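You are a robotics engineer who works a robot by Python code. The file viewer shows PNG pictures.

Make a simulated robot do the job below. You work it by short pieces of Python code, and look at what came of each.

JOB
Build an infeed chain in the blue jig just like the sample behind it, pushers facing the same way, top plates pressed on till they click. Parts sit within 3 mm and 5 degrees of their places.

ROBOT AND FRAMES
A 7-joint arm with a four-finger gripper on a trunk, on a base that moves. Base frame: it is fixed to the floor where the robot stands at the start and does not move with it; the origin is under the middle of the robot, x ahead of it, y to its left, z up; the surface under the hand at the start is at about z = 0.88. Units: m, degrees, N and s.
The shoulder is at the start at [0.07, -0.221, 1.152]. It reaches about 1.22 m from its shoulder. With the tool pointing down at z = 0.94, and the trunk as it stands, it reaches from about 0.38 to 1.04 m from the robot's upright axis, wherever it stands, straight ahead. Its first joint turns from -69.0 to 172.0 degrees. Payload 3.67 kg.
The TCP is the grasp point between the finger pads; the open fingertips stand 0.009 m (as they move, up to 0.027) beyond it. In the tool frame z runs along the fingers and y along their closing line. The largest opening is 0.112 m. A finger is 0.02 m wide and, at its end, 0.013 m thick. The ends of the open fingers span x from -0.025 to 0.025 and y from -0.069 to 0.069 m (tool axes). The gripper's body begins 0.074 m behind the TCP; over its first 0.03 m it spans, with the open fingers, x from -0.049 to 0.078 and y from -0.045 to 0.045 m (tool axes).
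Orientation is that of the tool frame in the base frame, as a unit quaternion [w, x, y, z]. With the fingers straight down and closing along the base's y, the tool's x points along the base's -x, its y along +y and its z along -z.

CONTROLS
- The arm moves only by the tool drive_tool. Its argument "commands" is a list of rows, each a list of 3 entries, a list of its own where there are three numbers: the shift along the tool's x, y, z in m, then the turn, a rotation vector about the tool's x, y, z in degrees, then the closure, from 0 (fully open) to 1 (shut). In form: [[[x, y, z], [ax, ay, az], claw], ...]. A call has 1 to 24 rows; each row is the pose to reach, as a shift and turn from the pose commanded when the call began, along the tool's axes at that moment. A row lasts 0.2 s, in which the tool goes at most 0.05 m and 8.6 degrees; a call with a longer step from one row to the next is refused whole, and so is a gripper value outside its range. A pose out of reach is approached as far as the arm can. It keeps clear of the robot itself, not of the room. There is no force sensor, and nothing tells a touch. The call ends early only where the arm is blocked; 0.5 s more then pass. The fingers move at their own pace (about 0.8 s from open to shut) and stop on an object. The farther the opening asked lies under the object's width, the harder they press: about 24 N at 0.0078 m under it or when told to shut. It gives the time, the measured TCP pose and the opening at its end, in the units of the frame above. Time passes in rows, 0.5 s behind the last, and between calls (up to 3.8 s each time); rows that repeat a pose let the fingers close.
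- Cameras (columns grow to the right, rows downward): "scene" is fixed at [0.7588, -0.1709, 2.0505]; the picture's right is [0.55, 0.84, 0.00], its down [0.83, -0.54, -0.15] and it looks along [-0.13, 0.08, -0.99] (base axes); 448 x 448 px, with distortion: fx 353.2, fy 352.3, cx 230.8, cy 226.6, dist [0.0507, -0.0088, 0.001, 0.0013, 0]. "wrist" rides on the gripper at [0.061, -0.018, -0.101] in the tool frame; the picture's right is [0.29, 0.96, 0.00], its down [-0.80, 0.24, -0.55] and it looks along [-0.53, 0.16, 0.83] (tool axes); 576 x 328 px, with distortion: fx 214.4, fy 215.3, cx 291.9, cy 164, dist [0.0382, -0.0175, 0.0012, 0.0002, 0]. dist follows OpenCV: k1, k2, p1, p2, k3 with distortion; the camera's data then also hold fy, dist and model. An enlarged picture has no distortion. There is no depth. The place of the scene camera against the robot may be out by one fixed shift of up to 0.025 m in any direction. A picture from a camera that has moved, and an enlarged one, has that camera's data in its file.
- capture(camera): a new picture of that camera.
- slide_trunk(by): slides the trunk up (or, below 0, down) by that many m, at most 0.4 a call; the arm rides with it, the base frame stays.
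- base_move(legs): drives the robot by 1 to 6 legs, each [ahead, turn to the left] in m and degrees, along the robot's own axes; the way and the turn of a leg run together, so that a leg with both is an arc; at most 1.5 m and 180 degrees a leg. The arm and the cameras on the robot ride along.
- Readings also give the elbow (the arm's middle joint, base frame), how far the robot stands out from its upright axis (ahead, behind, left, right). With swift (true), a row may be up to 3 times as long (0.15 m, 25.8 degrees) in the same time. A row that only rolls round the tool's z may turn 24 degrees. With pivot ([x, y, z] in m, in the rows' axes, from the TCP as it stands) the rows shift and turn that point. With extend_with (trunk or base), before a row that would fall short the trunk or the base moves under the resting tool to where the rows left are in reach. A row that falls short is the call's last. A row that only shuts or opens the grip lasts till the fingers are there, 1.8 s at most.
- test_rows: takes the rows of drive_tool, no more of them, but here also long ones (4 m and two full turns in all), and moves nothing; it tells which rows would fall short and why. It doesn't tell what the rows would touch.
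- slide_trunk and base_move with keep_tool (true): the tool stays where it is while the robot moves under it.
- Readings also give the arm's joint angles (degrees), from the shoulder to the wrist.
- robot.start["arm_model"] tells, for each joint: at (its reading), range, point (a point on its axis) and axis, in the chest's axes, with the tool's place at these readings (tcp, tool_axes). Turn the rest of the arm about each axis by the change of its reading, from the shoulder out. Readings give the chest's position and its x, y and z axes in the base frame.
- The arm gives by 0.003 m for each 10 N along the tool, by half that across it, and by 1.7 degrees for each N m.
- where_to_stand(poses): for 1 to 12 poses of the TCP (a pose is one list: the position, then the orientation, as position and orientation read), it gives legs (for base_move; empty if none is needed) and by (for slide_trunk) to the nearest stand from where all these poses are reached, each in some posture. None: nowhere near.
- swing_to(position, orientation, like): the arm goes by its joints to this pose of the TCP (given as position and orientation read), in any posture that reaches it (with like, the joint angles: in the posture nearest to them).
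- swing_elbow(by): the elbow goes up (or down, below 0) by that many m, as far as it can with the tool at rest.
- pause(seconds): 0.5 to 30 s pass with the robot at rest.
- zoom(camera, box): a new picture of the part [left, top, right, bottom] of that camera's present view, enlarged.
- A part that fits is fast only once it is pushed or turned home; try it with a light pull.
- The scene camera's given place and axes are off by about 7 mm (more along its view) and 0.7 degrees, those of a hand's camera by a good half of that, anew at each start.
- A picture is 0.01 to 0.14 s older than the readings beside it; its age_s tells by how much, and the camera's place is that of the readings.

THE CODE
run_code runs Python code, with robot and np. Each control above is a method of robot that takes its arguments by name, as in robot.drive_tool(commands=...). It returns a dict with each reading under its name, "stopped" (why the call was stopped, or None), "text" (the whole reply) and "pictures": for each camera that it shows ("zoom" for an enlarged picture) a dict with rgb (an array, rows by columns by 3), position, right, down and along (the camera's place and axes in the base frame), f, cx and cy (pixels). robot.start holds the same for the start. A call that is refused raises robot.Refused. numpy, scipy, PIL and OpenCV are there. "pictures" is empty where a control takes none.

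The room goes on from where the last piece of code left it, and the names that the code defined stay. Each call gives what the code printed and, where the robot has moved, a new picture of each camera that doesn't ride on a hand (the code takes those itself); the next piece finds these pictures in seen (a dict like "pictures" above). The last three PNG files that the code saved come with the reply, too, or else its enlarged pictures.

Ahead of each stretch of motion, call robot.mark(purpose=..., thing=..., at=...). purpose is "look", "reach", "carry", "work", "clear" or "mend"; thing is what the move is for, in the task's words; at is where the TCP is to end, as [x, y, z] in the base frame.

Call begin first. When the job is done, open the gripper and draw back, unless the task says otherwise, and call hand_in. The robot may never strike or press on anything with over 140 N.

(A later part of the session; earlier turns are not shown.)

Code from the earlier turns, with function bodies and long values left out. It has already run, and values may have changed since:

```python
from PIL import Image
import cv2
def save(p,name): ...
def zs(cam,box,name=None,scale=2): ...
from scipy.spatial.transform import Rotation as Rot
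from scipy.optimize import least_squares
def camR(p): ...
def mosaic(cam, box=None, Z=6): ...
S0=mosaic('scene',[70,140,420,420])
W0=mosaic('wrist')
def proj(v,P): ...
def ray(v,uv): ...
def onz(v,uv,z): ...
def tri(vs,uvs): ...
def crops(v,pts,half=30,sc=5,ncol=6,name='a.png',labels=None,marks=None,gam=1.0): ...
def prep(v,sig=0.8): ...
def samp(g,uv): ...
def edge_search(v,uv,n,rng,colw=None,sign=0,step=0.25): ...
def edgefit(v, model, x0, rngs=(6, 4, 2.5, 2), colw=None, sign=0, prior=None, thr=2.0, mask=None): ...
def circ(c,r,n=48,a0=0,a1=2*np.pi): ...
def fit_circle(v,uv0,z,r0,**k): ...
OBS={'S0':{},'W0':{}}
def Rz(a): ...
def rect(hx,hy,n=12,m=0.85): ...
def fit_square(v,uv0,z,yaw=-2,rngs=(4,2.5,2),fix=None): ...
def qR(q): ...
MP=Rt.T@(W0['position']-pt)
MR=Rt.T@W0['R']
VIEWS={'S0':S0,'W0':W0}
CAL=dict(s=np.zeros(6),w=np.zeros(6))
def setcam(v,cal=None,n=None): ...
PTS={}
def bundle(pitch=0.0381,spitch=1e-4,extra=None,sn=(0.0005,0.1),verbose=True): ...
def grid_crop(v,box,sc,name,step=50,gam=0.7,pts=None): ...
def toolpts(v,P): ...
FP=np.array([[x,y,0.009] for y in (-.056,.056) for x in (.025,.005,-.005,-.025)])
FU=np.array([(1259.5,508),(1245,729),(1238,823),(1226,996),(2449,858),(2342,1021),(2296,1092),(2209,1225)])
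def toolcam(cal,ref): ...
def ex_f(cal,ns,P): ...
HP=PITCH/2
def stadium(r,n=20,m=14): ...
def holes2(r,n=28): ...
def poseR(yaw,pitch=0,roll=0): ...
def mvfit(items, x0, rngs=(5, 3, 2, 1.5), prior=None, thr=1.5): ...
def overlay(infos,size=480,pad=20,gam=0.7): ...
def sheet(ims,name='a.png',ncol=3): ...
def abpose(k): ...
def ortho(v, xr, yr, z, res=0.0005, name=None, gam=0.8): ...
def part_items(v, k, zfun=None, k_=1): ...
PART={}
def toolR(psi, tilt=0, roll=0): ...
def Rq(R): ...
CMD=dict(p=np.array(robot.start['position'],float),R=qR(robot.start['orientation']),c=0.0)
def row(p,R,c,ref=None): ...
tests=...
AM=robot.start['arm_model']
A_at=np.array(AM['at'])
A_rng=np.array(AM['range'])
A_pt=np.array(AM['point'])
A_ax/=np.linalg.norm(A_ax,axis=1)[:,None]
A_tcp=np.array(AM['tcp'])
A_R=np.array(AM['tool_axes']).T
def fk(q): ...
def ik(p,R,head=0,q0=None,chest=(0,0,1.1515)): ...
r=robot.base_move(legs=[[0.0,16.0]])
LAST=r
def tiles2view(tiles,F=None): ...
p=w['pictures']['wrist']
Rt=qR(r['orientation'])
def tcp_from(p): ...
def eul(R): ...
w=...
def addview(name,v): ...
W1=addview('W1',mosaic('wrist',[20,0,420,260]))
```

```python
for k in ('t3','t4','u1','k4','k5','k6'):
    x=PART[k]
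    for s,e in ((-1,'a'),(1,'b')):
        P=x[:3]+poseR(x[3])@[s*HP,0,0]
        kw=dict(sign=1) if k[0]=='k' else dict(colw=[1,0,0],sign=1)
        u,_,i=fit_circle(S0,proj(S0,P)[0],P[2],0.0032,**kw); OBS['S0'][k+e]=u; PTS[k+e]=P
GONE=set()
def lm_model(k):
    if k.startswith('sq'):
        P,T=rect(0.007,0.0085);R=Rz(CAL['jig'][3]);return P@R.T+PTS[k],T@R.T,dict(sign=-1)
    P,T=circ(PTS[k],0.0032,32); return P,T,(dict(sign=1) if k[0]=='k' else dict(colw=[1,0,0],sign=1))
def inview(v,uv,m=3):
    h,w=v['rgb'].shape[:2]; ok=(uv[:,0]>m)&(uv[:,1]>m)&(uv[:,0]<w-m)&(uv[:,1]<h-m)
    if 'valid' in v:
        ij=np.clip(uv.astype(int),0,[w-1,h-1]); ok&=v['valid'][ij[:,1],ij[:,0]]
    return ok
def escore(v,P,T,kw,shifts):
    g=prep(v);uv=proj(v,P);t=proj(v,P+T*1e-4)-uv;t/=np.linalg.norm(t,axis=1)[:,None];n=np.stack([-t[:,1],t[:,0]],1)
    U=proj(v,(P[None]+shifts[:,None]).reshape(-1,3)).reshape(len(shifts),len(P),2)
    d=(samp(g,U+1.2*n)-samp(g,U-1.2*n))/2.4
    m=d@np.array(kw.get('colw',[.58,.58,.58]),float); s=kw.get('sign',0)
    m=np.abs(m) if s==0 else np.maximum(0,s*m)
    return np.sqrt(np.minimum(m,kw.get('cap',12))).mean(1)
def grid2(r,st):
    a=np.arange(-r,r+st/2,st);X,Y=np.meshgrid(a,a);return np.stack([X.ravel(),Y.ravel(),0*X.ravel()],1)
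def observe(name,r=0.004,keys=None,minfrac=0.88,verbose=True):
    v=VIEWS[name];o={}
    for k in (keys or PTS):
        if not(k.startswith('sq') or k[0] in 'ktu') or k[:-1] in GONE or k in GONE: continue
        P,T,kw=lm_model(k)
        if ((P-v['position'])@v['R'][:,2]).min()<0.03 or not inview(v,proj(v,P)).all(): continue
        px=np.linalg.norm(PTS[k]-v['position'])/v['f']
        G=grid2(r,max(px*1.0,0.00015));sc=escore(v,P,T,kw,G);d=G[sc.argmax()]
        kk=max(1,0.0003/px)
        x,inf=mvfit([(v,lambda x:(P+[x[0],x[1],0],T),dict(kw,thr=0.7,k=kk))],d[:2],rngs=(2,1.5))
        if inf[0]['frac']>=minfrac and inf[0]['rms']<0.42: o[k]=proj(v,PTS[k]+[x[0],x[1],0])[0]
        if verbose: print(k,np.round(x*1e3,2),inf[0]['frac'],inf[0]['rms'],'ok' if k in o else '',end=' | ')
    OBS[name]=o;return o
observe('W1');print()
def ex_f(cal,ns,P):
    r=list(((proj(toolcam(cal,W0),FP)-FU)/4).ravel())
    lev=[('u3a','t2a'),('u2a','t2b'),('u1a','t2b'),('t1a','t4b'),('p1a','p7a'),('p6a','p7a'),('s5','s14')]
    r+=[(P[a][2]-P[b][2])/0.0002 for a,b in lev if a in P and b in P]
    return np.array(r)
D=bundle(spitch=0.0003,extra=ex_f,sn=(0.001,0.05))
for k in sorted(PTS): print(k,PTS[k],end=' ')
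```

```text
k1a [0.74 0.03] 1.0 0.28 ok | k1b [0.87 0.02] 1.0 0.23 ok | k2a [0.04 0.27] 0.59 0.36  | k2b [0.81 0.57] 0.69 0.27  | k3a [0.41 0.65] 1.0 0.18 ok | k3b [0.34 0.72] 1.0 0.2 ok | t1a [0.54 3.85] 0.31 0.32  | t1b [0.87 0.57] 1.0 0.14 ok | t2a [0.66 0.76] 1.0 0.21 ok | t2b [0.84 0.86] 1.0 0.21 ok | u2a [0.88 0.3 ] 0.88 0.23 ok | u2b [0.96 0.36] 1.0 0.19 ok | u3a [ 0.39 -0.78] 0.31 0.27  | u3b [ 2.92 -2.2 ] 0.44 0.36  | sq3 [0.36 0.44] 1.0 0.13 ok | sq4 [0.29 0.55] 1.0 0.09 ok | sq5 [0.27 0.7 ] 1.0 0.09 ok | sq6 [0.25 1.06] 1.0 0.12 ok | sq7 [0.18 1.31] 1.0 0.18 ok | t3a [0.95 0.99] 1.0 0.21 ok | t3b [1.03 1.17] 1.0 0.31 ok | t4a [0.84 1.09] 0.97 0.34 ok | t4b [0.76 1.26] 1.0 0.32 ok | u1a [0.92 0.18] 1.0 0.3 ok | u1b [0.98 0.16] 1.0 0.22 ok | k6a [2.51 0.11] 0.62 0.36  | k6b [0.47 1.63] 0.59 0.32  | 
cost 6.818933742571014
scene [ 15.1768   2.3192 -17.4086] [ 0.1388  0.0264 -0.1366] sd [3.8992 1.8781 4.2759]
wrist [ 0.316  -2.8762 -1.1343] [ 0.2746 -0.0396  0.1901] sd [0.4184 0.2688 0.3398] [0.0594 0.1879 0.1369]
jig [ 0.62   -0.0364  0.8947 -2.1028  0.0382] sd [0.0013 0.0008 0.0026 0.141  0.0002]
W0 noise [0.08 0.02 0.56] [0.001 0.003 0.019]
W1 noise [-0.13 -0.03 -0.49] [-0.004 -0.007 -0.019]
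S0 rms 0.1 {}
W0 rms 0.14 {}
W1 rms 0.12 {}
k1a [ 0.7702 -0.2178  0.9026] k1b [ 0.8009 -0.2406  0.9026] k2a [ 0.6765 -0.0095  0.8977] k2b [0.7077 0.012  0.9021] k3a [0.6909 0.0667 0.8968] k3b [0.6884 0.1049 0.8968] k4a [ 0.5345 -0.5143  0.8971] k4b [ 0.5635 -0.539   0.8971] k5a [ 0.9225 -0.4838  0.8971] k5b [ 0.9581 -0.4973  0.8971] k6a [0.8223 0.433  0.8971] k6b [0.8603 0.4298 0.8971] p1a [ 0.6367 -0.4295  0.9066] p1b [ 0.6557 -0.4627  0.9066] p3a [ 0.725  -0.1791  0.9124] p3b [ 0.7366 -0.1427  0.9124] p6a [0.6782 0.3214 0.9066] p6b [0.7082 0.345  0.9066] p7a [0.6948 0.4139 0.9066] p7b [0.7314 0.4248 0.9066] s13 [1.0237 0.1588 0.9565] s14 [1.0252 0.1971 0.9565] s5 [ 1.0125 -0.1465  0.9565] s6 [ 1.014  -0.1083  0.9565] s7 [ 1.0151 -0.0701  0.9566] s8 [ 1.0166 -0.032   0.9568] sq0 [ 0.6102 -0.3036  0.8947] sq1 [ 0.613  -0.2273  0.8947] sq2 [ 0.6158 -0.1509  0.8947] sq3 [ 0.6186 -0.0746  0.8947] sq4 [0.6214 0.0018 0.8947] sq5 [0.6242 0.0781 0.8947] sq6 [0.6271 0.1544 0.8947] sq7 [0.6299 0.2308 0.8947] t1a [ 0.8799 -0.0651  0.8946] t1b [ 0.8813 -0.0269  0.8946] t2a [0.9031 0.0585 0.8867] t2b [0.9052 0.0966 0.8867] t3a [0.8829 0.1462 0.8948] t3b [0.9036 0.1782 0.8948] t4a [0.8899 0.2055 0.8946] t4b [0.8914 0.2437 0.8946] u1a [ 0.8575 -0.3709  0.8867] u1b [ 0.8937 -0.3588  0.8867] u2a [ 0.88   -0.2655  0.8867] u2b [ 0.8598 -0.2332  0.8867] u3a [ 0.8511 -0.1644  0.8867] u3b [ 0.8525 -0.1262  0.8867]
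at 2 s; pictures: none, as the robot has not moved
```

```python
from scipy.spatial.transform import Slerp
CMD.update(p=np.array([0.6349,0.0342,1.2203]),R=toolR(196.0),c=0.0)
LOG=[]
def cl(w): return float(np.clip(1-w/0.112,0,1))
def WP(p,R=None,c=None,v=0.045,r=0.03): return dict(p=np.array(p,float),R=R,c=c,v=v,r=r)
def plan(wps,start=None):
    s=start or CMD; W=[dict(p=s['p'],R=s['R'],c=s['c'],r=0)]
    for w in wps:
        w=dict(w); w['R']=W[-1]['R'] if w['R'] is None else w['R']; w['c']=W[-1]['c'] if w['c'] is None else w['c']; W.append(w)
    N=200;P=[];Rs=[];C=[];V=[]
    for a,b in zip(W[:-1],W[1:]):
        t=np.arange(N)/N; P.append(a['p']+t[:,None]*(b['p']-a['p'])); C.append(a['c']+t*(b['c']-a['c'])); V.append(np.full(N,b['v']))
        Rs.append(Slerp([0,1],Rot.from_matrix([a['R'],b['R']]))(t).as_matrix())
    P=np.concatenate(P+[[W[-1]['p']]]);C=np.concatenate(C+[[W[-1]['c']]]);V=np.concatenate(V);Rs=Rot.from_matrix(np.concatenate(Rs+[[W[-1]['R']]]))
    for i in range(1,len(W)-1):
        la=np.linalg.norm(W[i]['p']-W[i-1]['p']);lb=np.linalg.norm(W[i+1]['p']-W[i]['p'])
        if W[i]['r']<=0 or la<1e-6 or lb<1e-6: continue
        na=int(N*min(0.5,W[i]['r']/la));nb=int(N*min(0.5,W[i]['r']/lb))
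        if na<1 or nb<1: continue
        A=P[i*N-na].copy();B=P[i*N+nb].copy();t=np.r_[np.linspace(0,.5,na,endpoint=False),np.linspace(.5,1,nb+1)][:,None]
        P[i*N-na:i*N+nb+1]=(1-t)**2*A+2*t*(1-t)*W[i]['p']+t**2*B
    dp=np.linalg.norm(np.diff(P,axis=0),axis=1);da=np.degrees((Rs[:-1].inv()*Rs[1:]).magnitude())
    ds=np.maximum.reduce([dp/V,da/8.2,np.abs(np.diff(C))/0.25,np.full(len(dp),1e-9)])
    # speed limit by acceleration (0.02 m per row^2), from and to rest
    vel=dp/ds; acc=0.02; sd=np.r_[0,np.cumsum(dp)]; lim=np.minimum(vel,1.0)
    f=lim.copy();cur=0.004
    for i in range(len(f)): cur=min(np.sqrt(cur**2+2*acc*dp[i]),max(lim[i],0.004));f[i]=cur
    cur=0.003
    for i in range(len(f))[::-1]: cur=min(np.sqrt(cur**2+2*acc*dp[i]),max(f[i],0.003));f[i]=cur
    ds=np.maximum(ds,dp/f);S=np.r_[0,np.cumsum(ds)];n=max(1,int(np.ceil(S[-1]-0.02)))
    u=np.interp(np.arange(1,n+1)/n*S[-1],S,np.arange(len(S)));u[-1]=len(S)-1
    sl=Slerp(np.arange(len(S)),Rs)
    return [(np.array([np.interp(x,np.arange(len(S)),P[:,j]) for j in range(3)]),sl(x).as_matrix(),float(np.interp(x,np.arange(len(S)),C))) for x in u]
def run(seq,test=True):
    global LAST
    if test and len(seq)>3:
        idx=np.unique(np.linspace(0,len(seq)-1,min(24,len(seq))).round().astype(int))
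        t=robot.test_rows(commands=[row(*seq[i]) for i in idx])['text']
        if 'every row' not in t: raise RuntimeError(t)
    for i in range(0,len(seq),24):
        part=seq[i:i+24]; r=robot.drive_tool(commands=[row(*s) for s in part]); LAST=r
        CMD.update(p=np.array(part[-1][0]),R=part[-1][1],c=part[-1][2])
        LOG.append((r['time_s'],CMD['p'].copy(),CMD['R'].copy(),CMD['c'],np.array(r['position']),r['orientation'],r['grip_width'],r['joint angles']))
        print('t=%.1f rows=%d'%(r['time_s'],len(part)),'cmd',CMD['p'],np.round(eul(CMD['R']),2),'c=%.3f'%CMD['c'],'| read-cmd',np.round((np.array(r['position'])-CMD['p'])*1e3,1),np.round(eul(qR(r['orientation'])),2),'w',r['grip_width'],'q',np.round(r['joint angles']).astype(int).tolist())
        if r['stopped']: print(r['text']); raise RuntimeError('stopped: %s'%r['stopped'])
    return r
def go(*wps): return run(plan(wps))
def grip(c,n=1): return run([(CMD['p'],CMD['R'],c)]*n)
def mark(purpose,thing,at): robot.mark(purpose=purpose,thing=thing,at=[round(float(a),4) for a in at])
c3,yaw3=abpose('p3');print(c3,yaw3)
tgt=np.array([c3[0],c3[1],0.965])
mark('reach','pin plate',[c3[0],c3[1],0.925])
seq=plan([WP(tgt+[0,0,0.04],toolR(yaw3+180),cl(0.022),r=0.06),WP(tgt)])
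print(len(seq)); r=run(seq); print(r['text'])
w=robot.capture(camera='wrist');save(w['pictures']['wrist'],'a.png')
```

```text
[ 0.7308 -0.1609  0.9124] 72.2960576965218
10
t=4.1 rows=10 cmd [ 0.7308 -0.1609  0.965 ] [252.3   0.    0. ] c=0.804 | read-cmd [-0.4 -0.7  0. ] [252.27   0.07   0.09] w 0.0221 q [149, 28, 4, 114, -41, -41, -34]
time_s: 4.1
position: [0.7304, -0.1616, 0.965]
orientation: [0.0, -0.59, 0.808, -0.001]
grip_width: 0.0221
joint angles: [149.3, 27.6, 4.1, 114.4, -41.4, -41.3, -34.1]
elbow: [0.4523, -0.3529, 1.5315]
joints allow a turn about the tool's z of: [220.0, -160.0]
trunk travel left (down, up): [-0.6, 0.24]
robot x, y, heading: [-0.0036, 0.0017, 15.5]
stands out: [0.726, 0.28, 0.3, 0.547]
chest position: [-0.0011, -0.0001, 1.1515]
chest axes: [[0.9616, 0.2744, 0.0001], [-0.2744, 0.9616, 0.0001], [0.0, -0.0001, 1.0]]
at 4 s; pictures: scene, a.png
```

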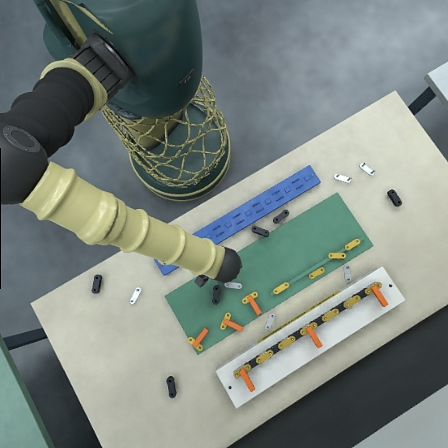

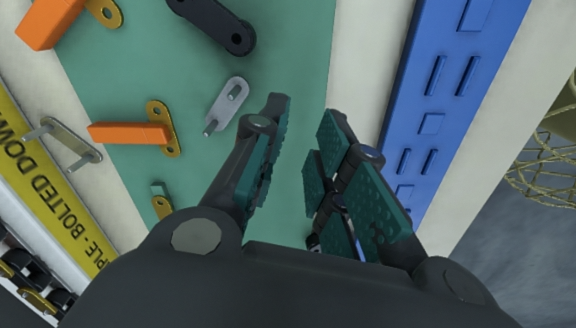

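```python
W2=addview('W2',mosaic('wrist',[0,0,490,230]))
print(W2['tp'],eul(W2['tR']))
Image.fromarray(W2['rgb']).resize((W2['rgb'].shape[1]*2//3,W2['rgb'].shape[0]*2//3),Image.LANCZOS).save('a.png')
print(proj(W2,[PTS['p3a'],PTS['p3b']]))
observe('W2')
```

```text
[ 0.7311 -0.1609  0.9665] [252.2886   0.1003   0.0696]
[[1859.9861  609.2848]
 [1771.8161  877.1584]]
k1a [0.38 1.77] 0.53 0.38  | t1a [1.17 2.77] 1.0 0.22 ok | t1b [-2.85  4.18] 0.12 0.26  | u2b [1.09 1.46] 0.72 0.43  | u3a [0.93 2.02] 0.97 0.41 ok | u3b [0.93 2.33] 1.0 0.29 ok | sq2 [-0.69  2.12] 1.0 0.21 ok | sq3 [-0.56  2.57] 0.9 0.38 ok |
at 4 s; pictures: a.png
```

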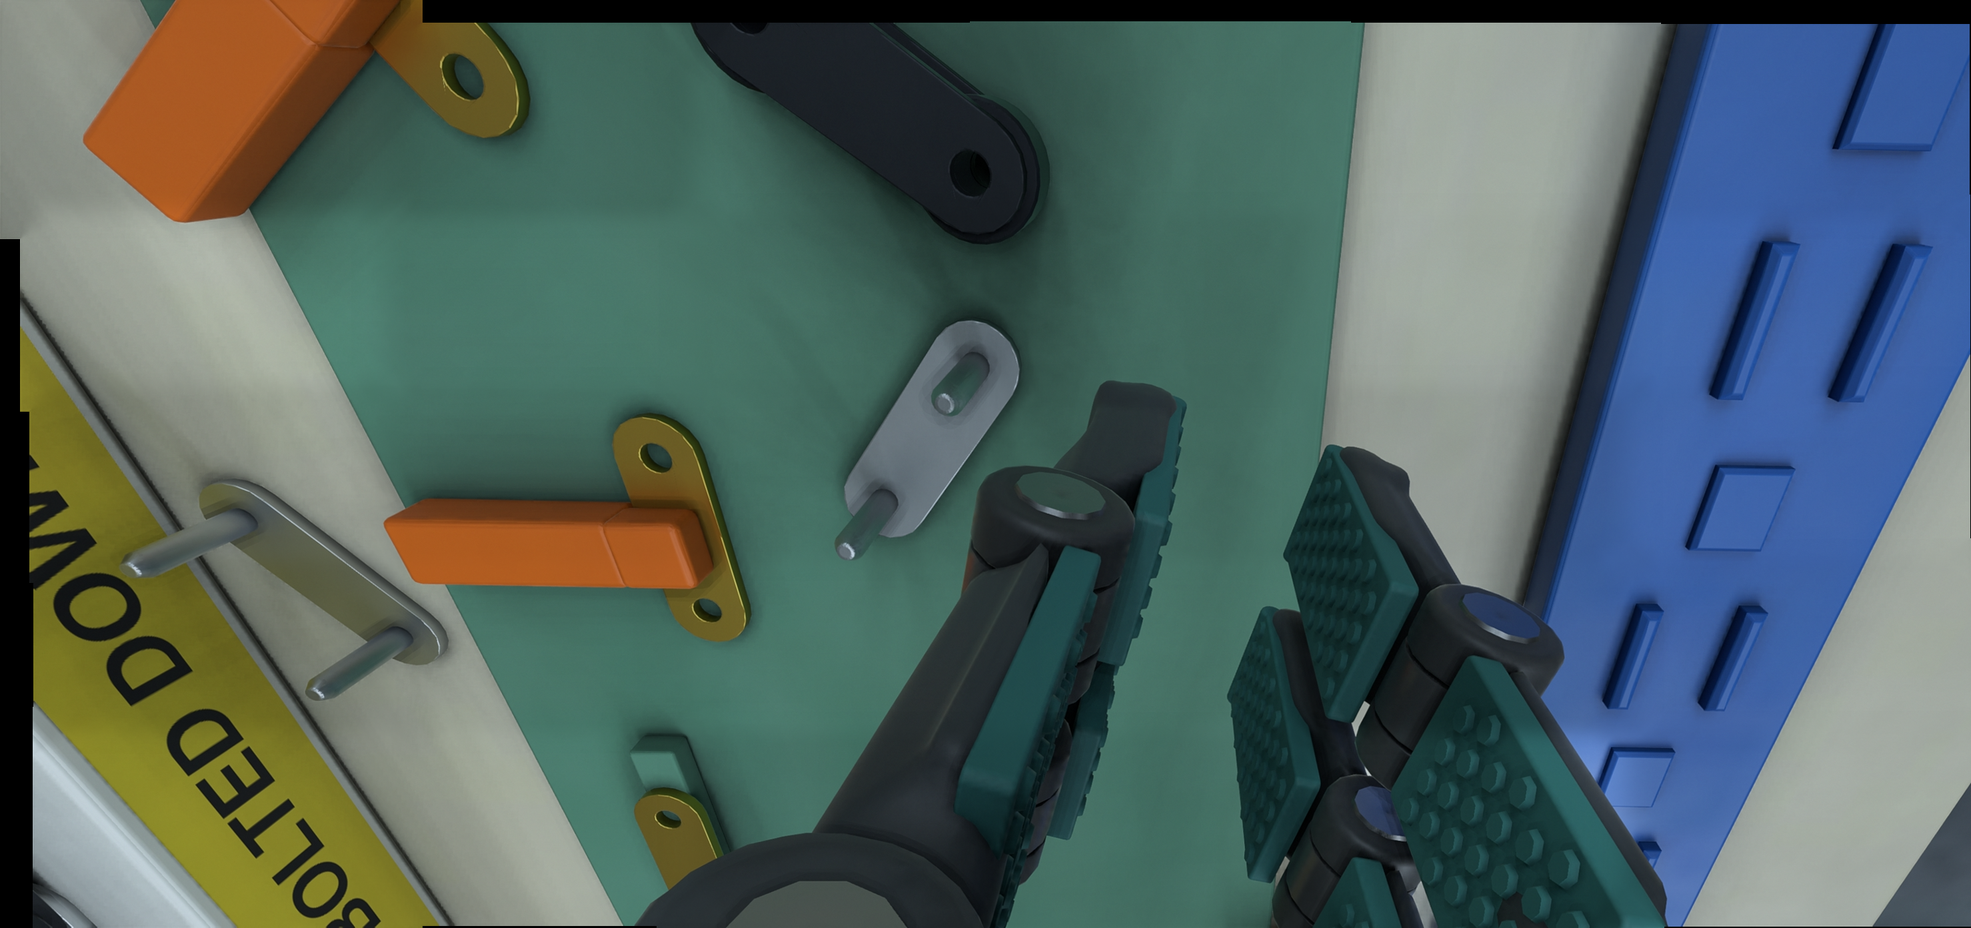

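```python
S1=addview('S1',mosaic('scene',[70,140,420,420]))
a=ortho(S1,(0.5,1.13),(-0.62,0.52),0.885,0.0006,'a.png')
b=ortho(S0,(0.5,1.13),(-0.62,0.52),0.885,0.0006)
d=np.abs(a.astype(int)-b.astype(int)).max(2); Image.fromarray(np.clip(d*3,0,255).astype(np.uint8)).resize((950,525)).save('b.png')
```

```text
at 4 s; pictures: a.png, b.png
```

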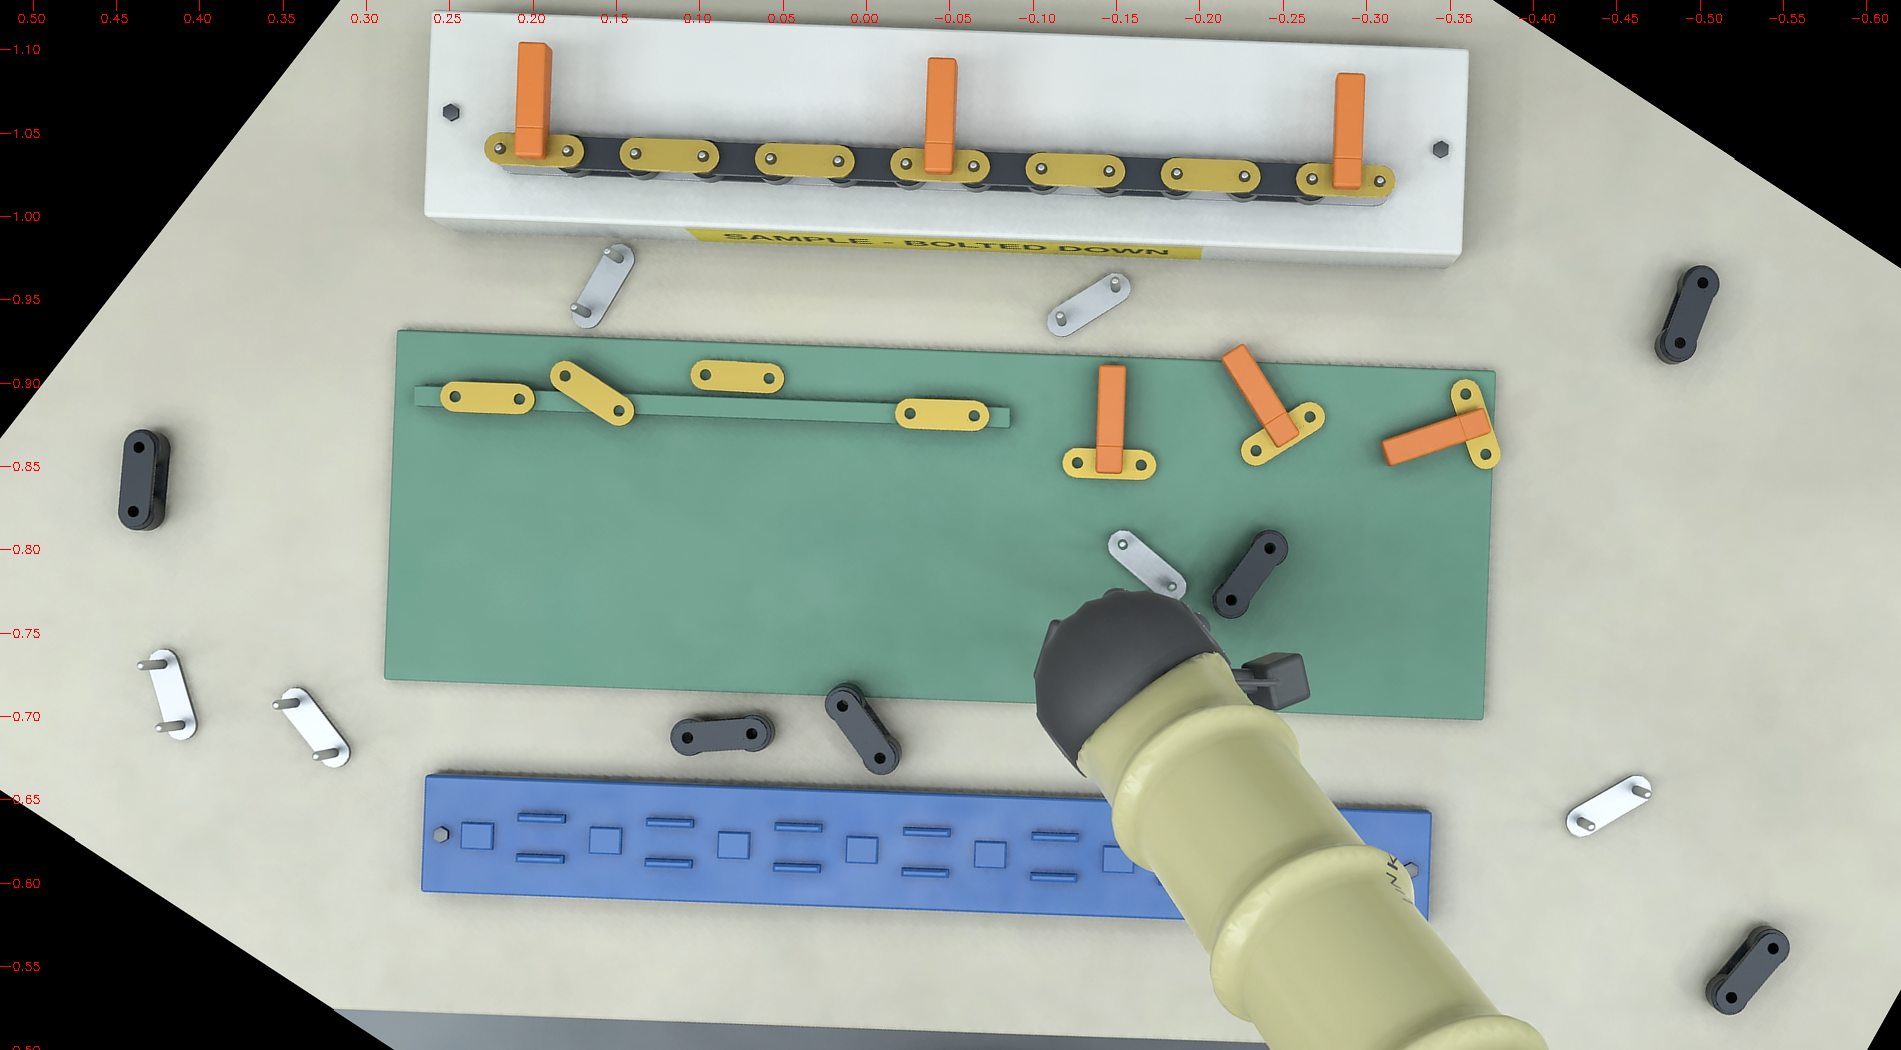

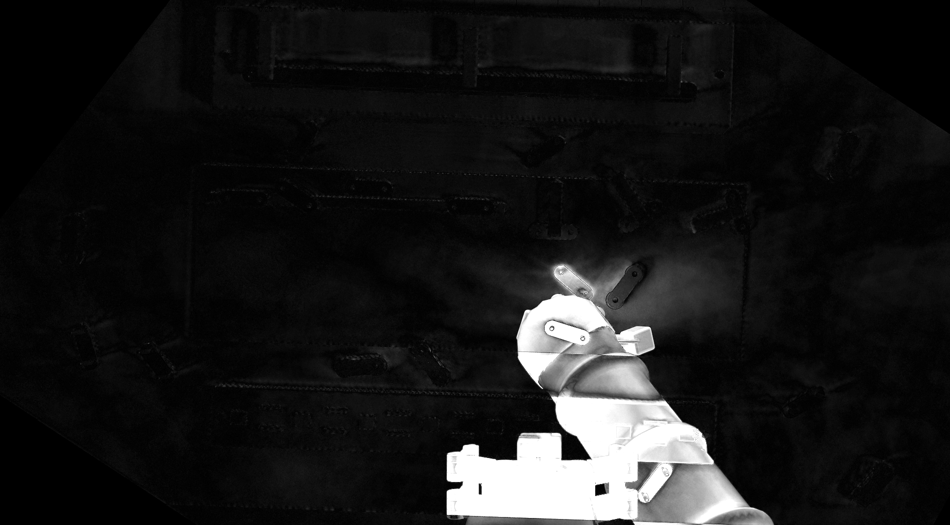

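```python
def observe(name,r=0.004,keys=None,minfrac=0.85,verbose=True,store=True):
    v=VIEWS[name];o={}
    for k in (keys or PTS):
        if not(k.startswith('sq') or k[0] in 'ktu') or k[:-1] in GONE or k in GONE: continue
        P,T,kw=lm_model(k)
        if ((P-v['position'])@v['R'][:,2]).min()<0.03 or not inview(v,proj(v,P)).all(): continue
        px=np.linalg.norm(PTS[k]-v['position'])/v['f']
        G=grid2(r,max(px*1.0,0.00015));sc=escore(v,P,T,kw,G);d=G[sc.argmax()]
        kk=max(1,0.00025/px);c=PTS[k]
        x,inf=mvfit([(v,lambda x:(c+(P-c)*(1+x[2])+[x[0],x[1],0],T),dict(kw,thr=0.5,k=kk))],[d[0],d[1],0],rngs=(2,1.5),prior=lambda x:[x[2]/0.03])
        if inf[0]['frac']>=minfrac and inf[0]['rms']<0.42: o[k]=proj(v,PTS[k]+[x[0],x[1],0])[0]
        if verbose: print(k,np.round(x[:2]*1e3,2),round(x[2],3),inf[0]['frac'],inf[0]['rms'],'ok' if k in o else '',end=' | ')
    if store: OBS[name]=o
    return o
observe('W2');print()
D=bundle(spitch=0.0003,extra=ex_f,sn=(0.001,0.05))
observe('W2',r=0.001);print()
D=bundle(spitch=0.0003,extra=ex_f,sn=(0.001,0.05))
print(W2['TP'],eul(W2['TR']))
grid_crop(W2,[1600,520,2250,1400],1.7,'a.png')
grid_crop(W2,[1200,440,1600,880],2.5,'b.png')
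```

```text
k1a [0.23 1.73] 0.049 0.97 0.13 ok | t1a [1.17 2.78] 0.006 1.0 0.23 ok | t1b [-3.12  3.87] 0.004 0.19 0.26  | u2b [1.04 1.55] 0.036 1.0 0.14 ok | u3a [0.88 2.04] 0.03 1.0 0.11 ok | u3b [0.92 2.32] 0.024 1.0 0.11 ok | sq2 [-0.69  2.12] -0.002 1.0 0.22 ok | sq3 [-0.62  2.5 ] -0.014 0.92 0.14 ok | 
cost 7.80963279680191
scene [ 13.2331   2.8264 -19.7701] [ 0.1513 -0.0585 -0.1185] sd [2.7843 1.767  2.655 ]
wrist [ 0.4593 -2.896  -1.0692] [ 0.2745 -0.109   0.1654] sd [0.2501 0.2533 0.2935] [0.0499 0.0777 0.1327]
jig [ 0.6203 -0.0362  0.8962 -2.0817  0.0381] sd [0.0007 0.0007 0.0012 0.1356 0.0001]
W0 noise [0.2  0.67 0.59] [ 0.004 -0.001  0.016]
W1 noise [-0.15  0.03 -0.4 ] [-0.017 -0.012 -0.024]
W2 noise [-0.11 -0.73 -0.11] [-0.002  0.011  0.01 ]
S0 rms 0.1 {}
W0 rms 0.14 {}
W1 rms 0.12 {}
W2 rms 0.05 {}
k1a [-0.01  0.  ] 0.036 0.97 0.13 ok | t1a [0.01 0.  ] -0.001 1.0 0.23 ok | t1b [0.65 0.65] 0.0 0.0 9  | u2b [0.01 0.  ] 0.024 1.0 0.14 ok | u3a [-0.01 -0.01] 0.019 1.0 0.11 ok | u3b [0.   0.01] 0.012 1.0 0.1 ok | sq2 [0.01 0.01] -0.012 1.0 0.23 ok | sq3 [-0.01 -0.01] -0.023 0.92 0.15 ok | 
cost 7.815659282132691
scene [ 13.2235   2.828  -19.7711] [ 0.1513 -0.0591 -0.1185] sd [2.7843 1.767  2.6549]
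wrist [ 0.4609 -2.8959 -1.0685] [ 0.2745 -0.1098  0.1655] sd [0.2501 0.2533 0.2935] [0.0499 0.0777 0.1327]
jig [ 0.6203 -0.0362  0.8962 -2.0817  0.0381] sd [0.0007 0.0007 0.0012 0.1356 0.0001]
W0 noise [0.2  0.67 0.59] [ 0.004 -0.001  0.016]
W1 noise [-0.15  0.03 -0.4 ] [-0.017 -0.012 -0.024]
W2 noise [-0.1  -0.73 -0.11] [-0.002  0.011  0.01 ]
S0 rms 0.1 {}
W0 rms 0.14 {}
W1 rms 0.12 {}
W2 rms 0.05 {}
[ 0.731  -0.1617  0.9664] [252.2988   0.1055   0.0598]
at 4 s; pictures: a.png, b.png
```

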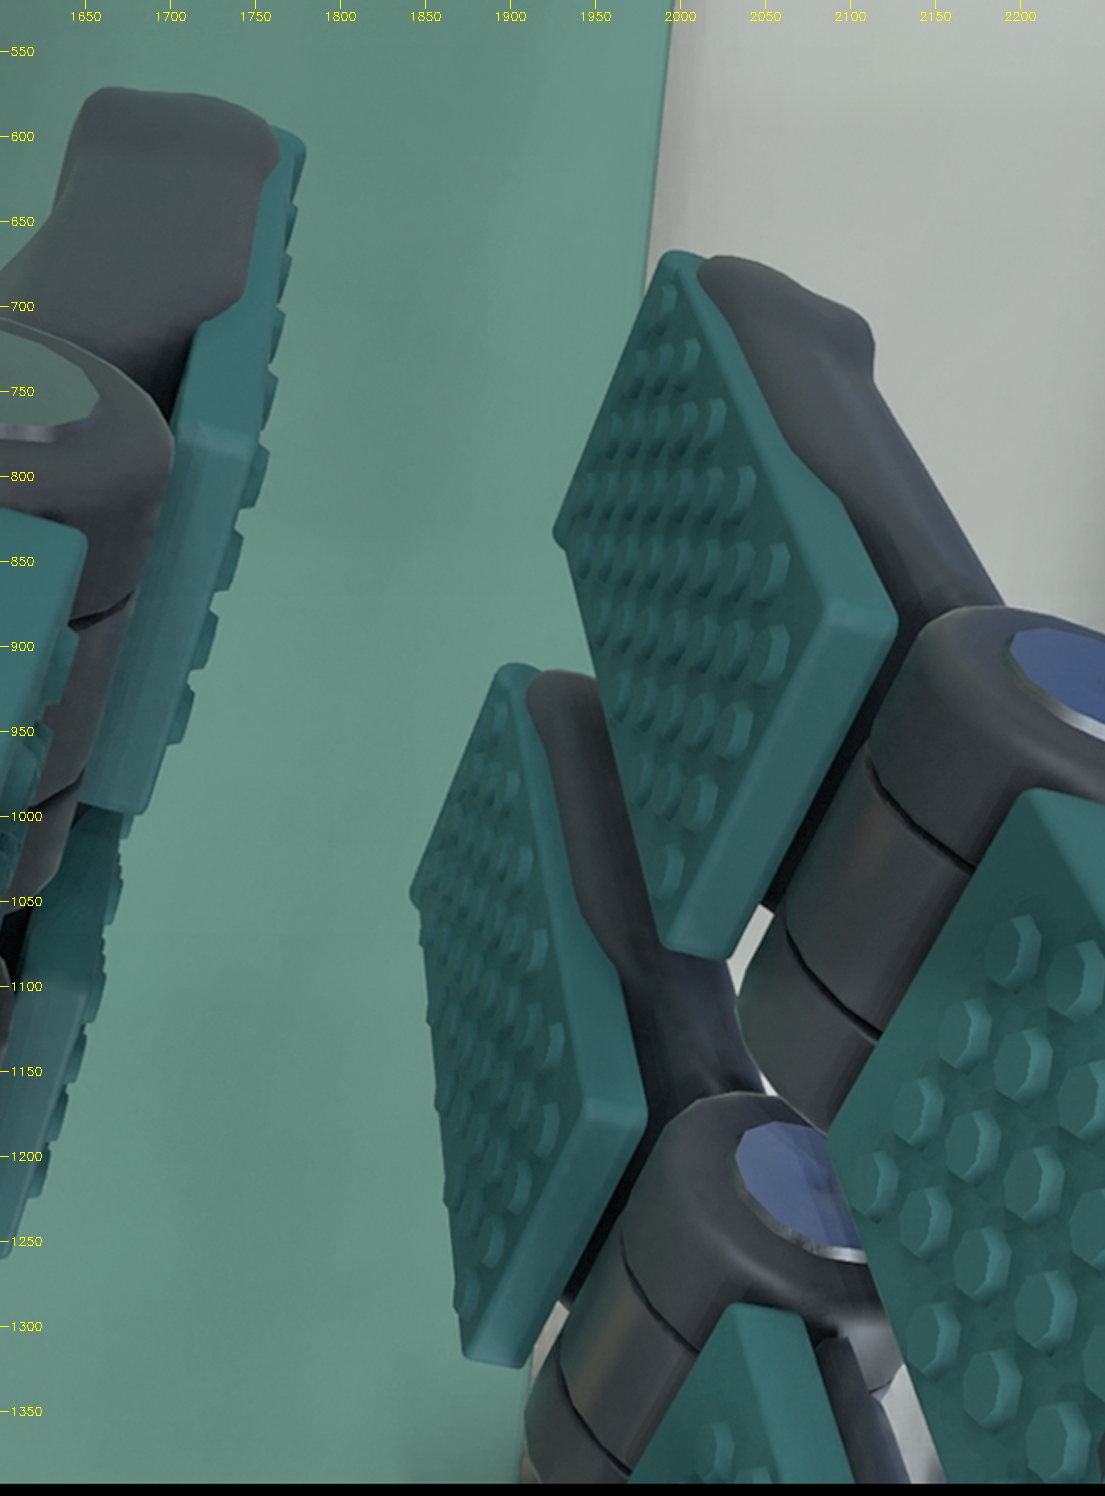

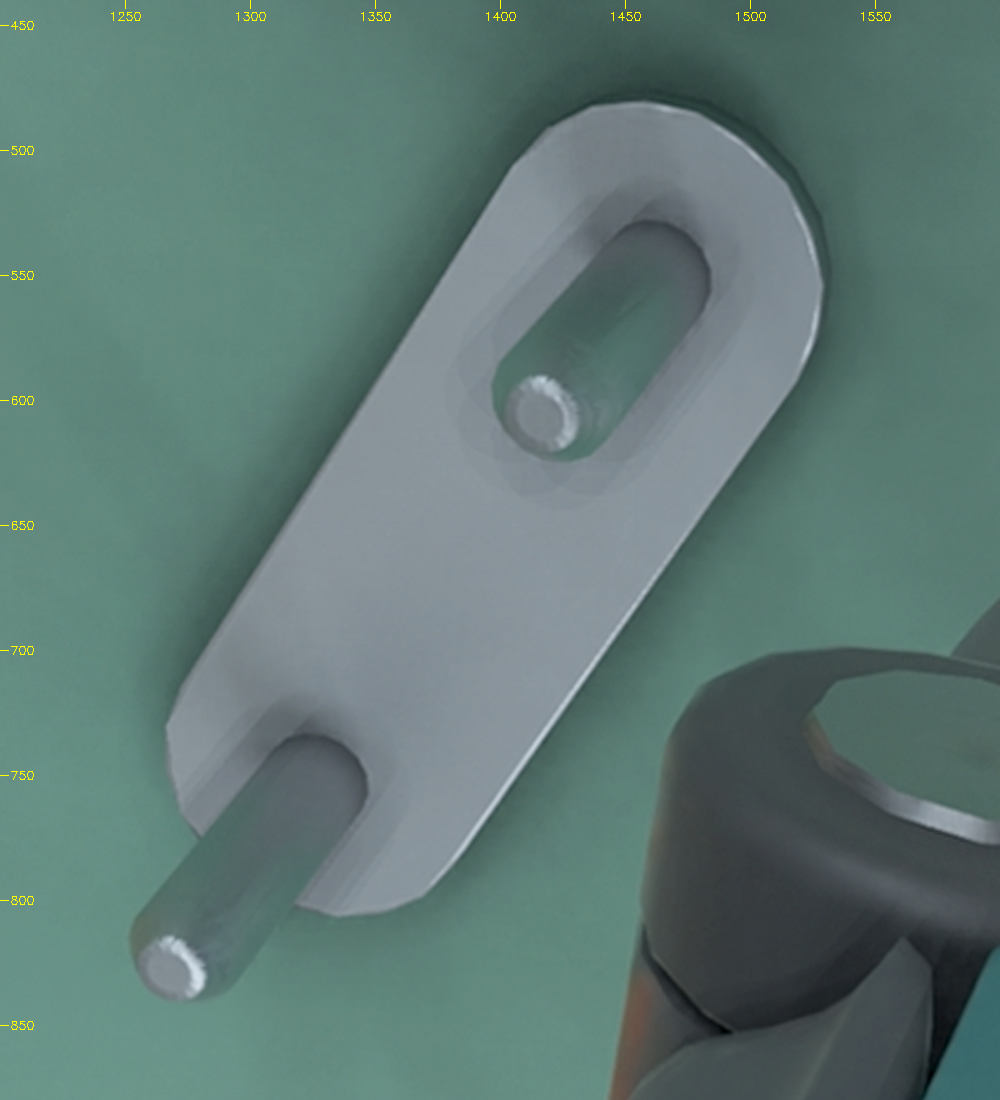

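```python
def tool_onx(v,uv,x):
    tc=toolcam(CAL,v);d=ray(tc,uv);return tc['position']+d*((x-tc['position'][0])/d[:,0])[:,None]
def fit_tips(v,obs):
    tc=toolcam(CAL,v)
    s=least_squares(lambda p:np.concatenate([proj(tc,[x,sg*p[0],p[1]])[0]-u for x,sg,u in obs]),[0.01,0.027]);return s.x,s.fun
print(fit_tips(W0,[(p[0],np.sign(p[1]),u) for p,u in zip(FP,FU)]))
print(fit_tips(W2,[(.025,1,(1990,665)),(.005,1,(1923,835)),(-.005,1,(1893,909)),(-.025,1,(1838,1047)),(.025,-1,(1781,603))]))
print('profile -y',tool_onx(W2,[(1781,603),(1725,576),(1657,571),(1642,600),(1628,650),(1598,686),(1748,782),(1590,740),(1460,790),(1703,790),(1590,698)],0.025)*1e3)
print('profile +y',tool_onx(W2,[(1990,665),(2040,673),(2075,690),(2110,707),(2114,745),(2190,875),(2090,875),(2252,920),(2343,975)],0.025)*1e3)
def fit_part(v,k,x0,r=0.004,free=(0,1,3),k_=None,yawr=0,more=None,show=True):
    x0=np.array(x0,float); px=np.linalg.norm(x0[:3]-v['position'])/v['f']; kk=k_ or max(1,0.00025/px)
    items=part_items(v,k,k_=kk)+(more or []); G=grid2(r,max(px,0.00025)); best=(-1,)
    for dy in np.arange(-yawr,yawr+.1,1.0):
        x=x0.copy();x[3]+=dy; sc=sum(escore(it[0],*it[1](x),it[2],G) for it in items)
        if sc.max()>best[0]: best=(sc.max(),x+np.r_[G[sc.argmax()],0,0,0])
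    fixed=[i for i in range(6) if i not in free]; sg=np.array([1e-6]*3+[1e-3]*3)
    return mvfit(items,best[1],rngs=(3,2,1.5),prior=lambda x:((x-x0)/sg)[fixed],thr=0.6)
zm=PTS['t2a'][2];print('mat plate top',zm,'pin tips',PTS['p3a'][2],PTS['p6a'][2],'link',PTS['k3a'][2],PTS['k1a'][2],'rail plate',PTS['t1a'][2])
x,inf=fit_part(W2,'p3',[0.79,-0.169,zm-0.0003,50,0,0],yawr=5,free=(0,1,2,3),more=part_items(S1,'p3'));print(x,[(i['frac'],i['rms']) for i in inf]);PART['p3']=x
tp=[(1416,605),(1269,827)]
for s,u in zip((-1,1),tp):
    B=x[:3]+poseR(x[3])@[s*HP,0,0]
    so=least_squares(lambda h:proj(W2,B+[0,0,h[0]])[0]-u,[0.026]);print('pin h',so.x,so.fun)
sheet([overlay(inf[:1]),overlay(inf[1:])],'a.png',2)
```

```text
(array([0.056, 0.009]), array([-0.1358,  0.7896, -0.553 , -0.2552, -0.0373,  1.3554,  0.5526, -3.4023,  0.3123, -0.176 , -0.1331,  0.8438, -1.7042,  2.4631,  0.2755, -0.7498]))
(array([0.0111, 0.0265]), array([-0.1271,  0.1263, -0.2736, -0.2466, -0.2026,  1.3609,  0.9981, -0.7302,  0.5635, -0.5212]))
profile -y [[ 25.     -11.1424  26.2701]
 [ 25.     -17.0557  29.6887]
 [ 25.     -23.6261  24.5659]
 [ 25.     -24.109   14.5959]
 [ 25.     -23.9091   1.0043]
 [ 25.     -25.1887  -8.3634]
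 [ 25.     -13.1809 -18.0785]
 [ 25.     -24.4576 -18.3715]
 [ 25.     -30.7719 -30.6145]
 [ 25.     -16.2489 -21.3758]
 [ 25.     -25.4376 -11.0715]]
profile +y [[ 25.      11.1075  26.5555]
 [ 25.      17.0307  29.013 ]
 [ 25.      20.5406  26.7508]
 [ 25.      23.981   24.5333]
 [ 25.      21.8351  13.0381]
 [ 25.      22.5157 -12.6025]
 [ 25.      12.9682 -17.7647]
 [ 25.      26.1836 -17.7754]
 [ 25.      31.8112 -22.918 ]]
mat plate top 0.8886236568517851 pin tips 0.9140811605203601 0.9082600498816432 link 0.8984453224517095 0.9044166911912251 rail plate 0.8965524265792438
[ 0.7903 -0.1674  0.8889 49.3665  0.     -0.    ] [(0.85, 0.37), (0.87, 0.24)]
pin h [0.0256] [0.808  0.6662]
pin h [0.0253] [0.5511 0.4255]
at 4 s; pictures: a.png
```

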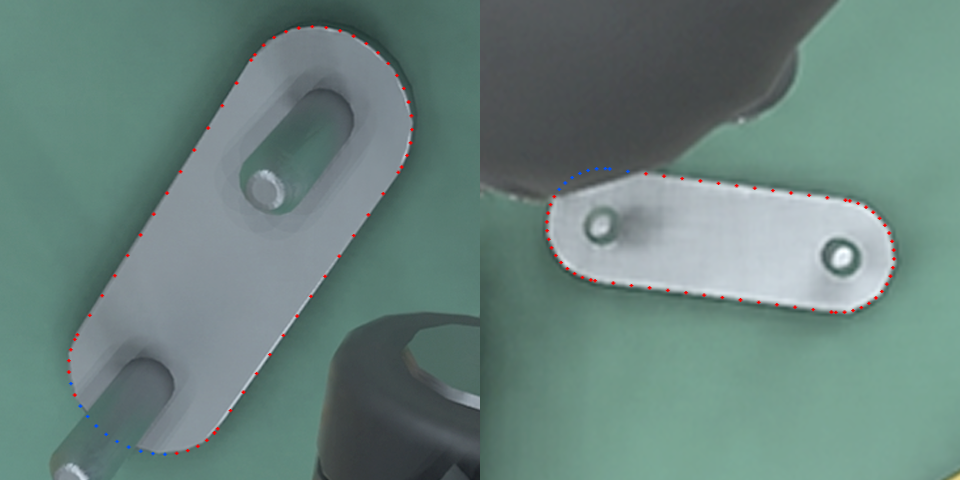

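```python
TIP=0.0266
OFF=W2['TP']-CMD['p'];print('OFF',OFF)
def rawpx(cam,pos,R,P):
    Q=(np.atleast_2d(P)-pos)@R; x=Q[:,:2]/np.maximum(Q[:,2:],1e-3); r2=(x**2).sum(1)[:,None]
    if cam=='wrist': return x*(1+0.0382*np.minimum(r2,2)-0.0175*np.minimum(r2,2)**2)*[214.4,215.3]+[291.9,164]
    return x*(1+0.0507*r2-0.0088*r2**2)*[353.2,352.3]+[230.8,226.6]
NV=[0]
def look(P,cam='wrist',Z=6,pad=6,name=None):
    W,H=(448,448) if cam=='scene' else (576,328)
    if cam=='wrist': ref=setcam(dict(cam='wrist',tp=CMD['p']+OFF,tR=CMD['R']))
    else: ref=setcam(dict(cam='scene'))
    uv=rawpx(cam,ref['position'],ref['R'],P); lo=np.clip(uv.min(0)-pad,0,[W-2,H-2]); hi=np.clip(uv.max(0)+pad,2,[W,H])
    tw,th=W/Z,H/Z; ax=[]
    for l,h,t,m in ((lo[0],hi[0],tw,W),(lo[1],hi[1],th,H)):
        if h-l<=t: ax.append([np.clip((l+h-t)/2,0,m-t)])
        else: ax.append(np.linspace(l,h-t,int(np.ceil((h-l-t)/(t*0.85)))+1))
    tiles=[robot.zoom(camera=cam,box=[float(x),float(y),float(min(W,x+tw)),float(min(H,y+th))])['pictures']['zoom'] for y in ax[1] for x in ax[0]]
    v=tiles2view(tiles,(214.4 if cam=='wrist' else 353.2)*Z); NV[0]+=1; v['name']=name or 'V%d'%NV[0]
    addview(v['name'],v)
    if cam=='wrist':
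        v['cmd']=CMD['p'].copy(); v['cmdR']=CMD['R'].copy(); v['n']=np.r_[CMD['p']+OFF-v['tp'],0,0,0]; setcam(v)
    return v
def partbox(x,top=0.0,bot=0.003,m=0.002):
    c=np.array([[a*(0.029+m),b*(0.010+m),z] for a in (-1,1) for b in (-1,1) for z in (-bot,top)]); return c@poseR(*x[3:6]).T+x[:3]
def near(yaw,psi): return psi+((yaw-psi+90)%180-90)
x=PART['p3']; psi=near(x[3],250)
mark('reach','pin plate',[x[0],x[1],x[2]+0.012+TIP])
go(WP([x[0],x[1],x[2]+0.0255+0.012+TIP]-OFF,toolR(psi),cl(0.02)))
v=look(partbox(x,0.026))
x1,inf=fit_part(v,'p3',x,yawr=2);print(x1,x1-x,[(i['frac'],i['rms']) for i in inf]);print('read',v['tp']-v['cmd'],eul(v['tR']))
Image.fromarray(overlay(inf,700,pad=80)).save('a.png')
```

```text
OFF [ 0.0002 -0.0007  0.0014]
t=6.2 rows=4 cmd [ 0.7901 -0.1666  0.9516] [229.37   0.     0.  ] c=0.821 | read-cmd [0.7 1.1 1.3] [229.29   0.16  -0.2 ] w 0.0207 q [144, 24, 2, 106, -32, -42, -21]
[ 0.7907 -0.1684  0.8889 48.9266  0.      0.    ] [ 0.0003 -0.001  -0.     -0.4399  0.      0.    ] [(0.66, 0.3)]
read [ 0.0016 -0.0003  0.0002] [229.1781   0.1496  -0.1871]
at 6 s; pictures: scene, a.png
```

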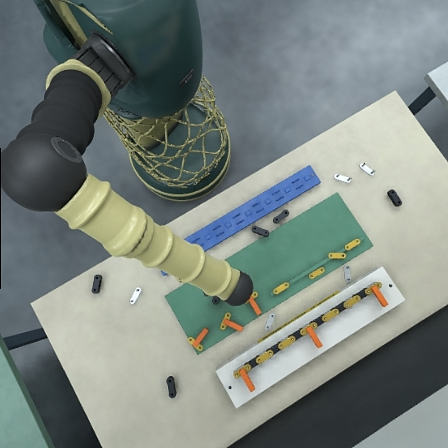

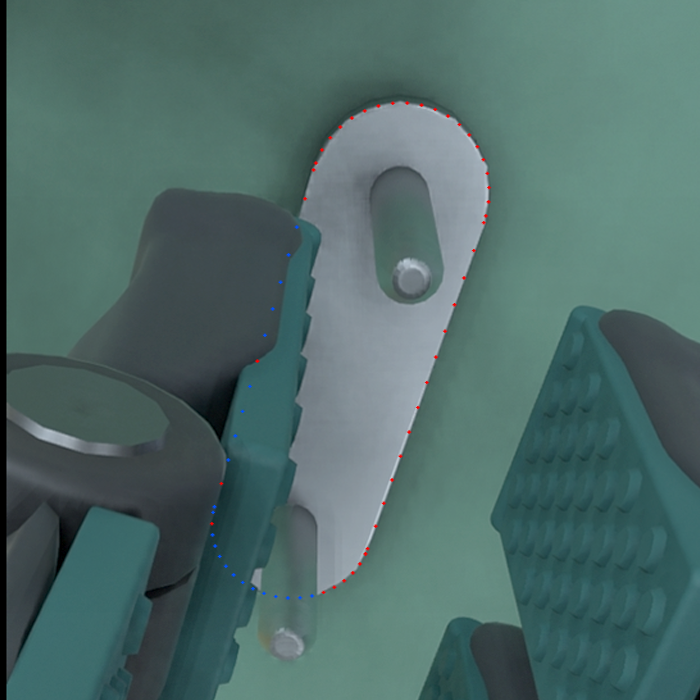

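```python
def tipz(w):
    L=0.068; s=0.002; return 0.0266+np.sqrt(L*L-(w/2-0.011+s)**2)-np.sqrt(L*L-s*s)
def grip_boxes(w):
    dz=tipz(w)-0.0266;h=w/2;B=[]
    for sx in (1,-1):
        for sy in (1,-1):
            for (x0,x1,y0,y1,z0,z1) in [(.0045,.0262,h-.0003,h+.0137,-.0185+dz,.0272+dz),(.004,.0265,h+.004,h+.0225,-.029+dz,-.009+dz)]+[(.004,.027,h+.002+t*(.02-h),h+.0225+t*(.02-h),-.037+dz*(1-t)-t*.04,-.025+dz*(1-t)-t*.04) for t in (0,.25,.5,.75,1)]:
                B.append((sorted((sx*x0,sx*x1)),sorted((sy*y0,sy*y1)),(z0,z1)))
    B.append(((-.05,.03),(-.045,.045),(-.1,-.066)))
    return np.array(B)
def ray_hits(o,P,B):
    d=P-o; d=np.where(np.abs(d)<1e-9,1e-9,d); t0=(B[None,:,:,0]-o)/d[:,None];t1=(B[None,:,:,1]-o)/d[:,None]
    lo=np.minimum(t0,t1).max(2);hi=np.maximum(t0,t1).min(2); return ((lo<hi)&(lo<0.995)&(hi>0)).any(1)
def gmask(v):
    if v['cam']!='wrist' or 'w' not in v: return lambda uv,P: inview(v,uv)*1.0
    B=grip_boxes(v['w']); o=MP+CAL['w'][:3]
    return lambda uv,P: (~ray_hits(o,(P-v['TP'])@v['TR'],B)&inview(v,uv))*1.0
PINH=0.0255
def tf6(PT):
    def model(x):
        R=poseR(x[3],x[4],x[5]);return PT[0]@R.T+x[:3],PT[1]@R.T
    return model
def pin_sides(v,x,hs,r=0.0028,ends=(1,-1)):
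    # silhouette lines of the pins, in the part's frame, for this view
    R=poseR(*x[3:6]); c=R.T@(v['position']-x[:3]); P=[];T=[]
    for e in ends:
        d=c[:2]-[e*HP,0]; D_=np.linalg.norm(d)
        if D_<2*r: continue
        a0=np.arctan2(d[1],d[0]); da=np.arccos(r/D_)
        for s in (1,-1):
            a=a0+s*da
            for h in hs: P.append([e*HP+r*np.cos(a),r*np.sin(a),h]);T.append([0,0,s])
    return np.array(P),np.array(T,float)
def part_items(v,k,zfun=None,k_=1):
    m=gmask(v)
    if k[0]=='p': return [(v,tf6(stadium(0.00885)),dict(k=k_,mask=m))]
    if k[0]=='k': return [(v,tf6(holes2(0.00328)),dict(sign=1,k=k_,mask=m))]
    return [(v,tf6(holes2(0.00325)),dict(colw=[1,0,0],sign=1,k=k_,mask=m)),(v,tf6(stadium(0.009)),dict(colw=[1,0,-.5],sign=-1,k=k_,mask=m))]
v['w']=LAST['grip_width']
x1,inf=fit_part(v,'p3',x1,yawr=1);print(x1,[(i['frac'],i['rms']) for i in inf]);print(proj(v,[x1[:3]+poseR(x1[3])@[s*HP,0,PINH] for s in (-1,1)]))
def slot(i,z=0): # centre of seat i (0..6), or of the link between seats for half numbers
    j=CAL['jig']; return j[:3]+Rz(j[3])@[0,(i-3)*2*j[4],0]+[0,0,z]
def corrR(v,Rdes): # command that makes the real tool take Rdes, given the error seen in view v
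    return v['cmdR']@v['TR'].T@Rdes
PART['p3']=x1
G=np.array([x1[0],x1[1],x1[2]+0.012+TIP])
go(WP(G-OFF,toolR(near(x1[3],230)+0.1),v=0.02))
grip(1.0)
vg=look(partbox(x1,0.012));vg['w']=LAST['grip_width']
x2,inf=fit_part(vg,'p3',x1,yawr=1,r=0.002);print(x2,[(i['frac'],i['rms']) for i in inf]);print('read',vg['tp']-vg['cmd'],eul(vg['tR']))
Image.fromarray(overlay(inf,800,pad=80)).save('a.png')
```

```text
[ 0.7906 -0.1684  0.8889 49.0409  0.      0.    ] [(0.6, 0.32)]
[[315.1745 224.7898]
 [219.5521 509.5114]]
t=7.0 rows=2 cmd [ 0.7904 -0.1676  0.9261] [229.14   0.     0.  ] c=0.821 | read-cmd [-0.1  1.4 -1. ] [229.29   0.16  -0.2 ] w 0.0207 q [142, 24, 2, 106, -33, -39, -20]
t=7.5 rows=1 cmd [ 0.7904 -0.1676  0.9261] [229.14   0.     0.  ] c=1.000 | read-cmd [-0.1  0.4  0.7] [229.29   0.16  -0.2 ] w 0.0058 q [142, 24, 2, 106, -33, -39, -20]
[ 0.791  -0.1678  0.8889 48.9784  0.      0.    ] [(0.18, 0.16)]
read [0.0007 0.0004 0.0012] [229.3267   0.1623  -0.2366]
at 8 s; pictures: scene, a.png
```

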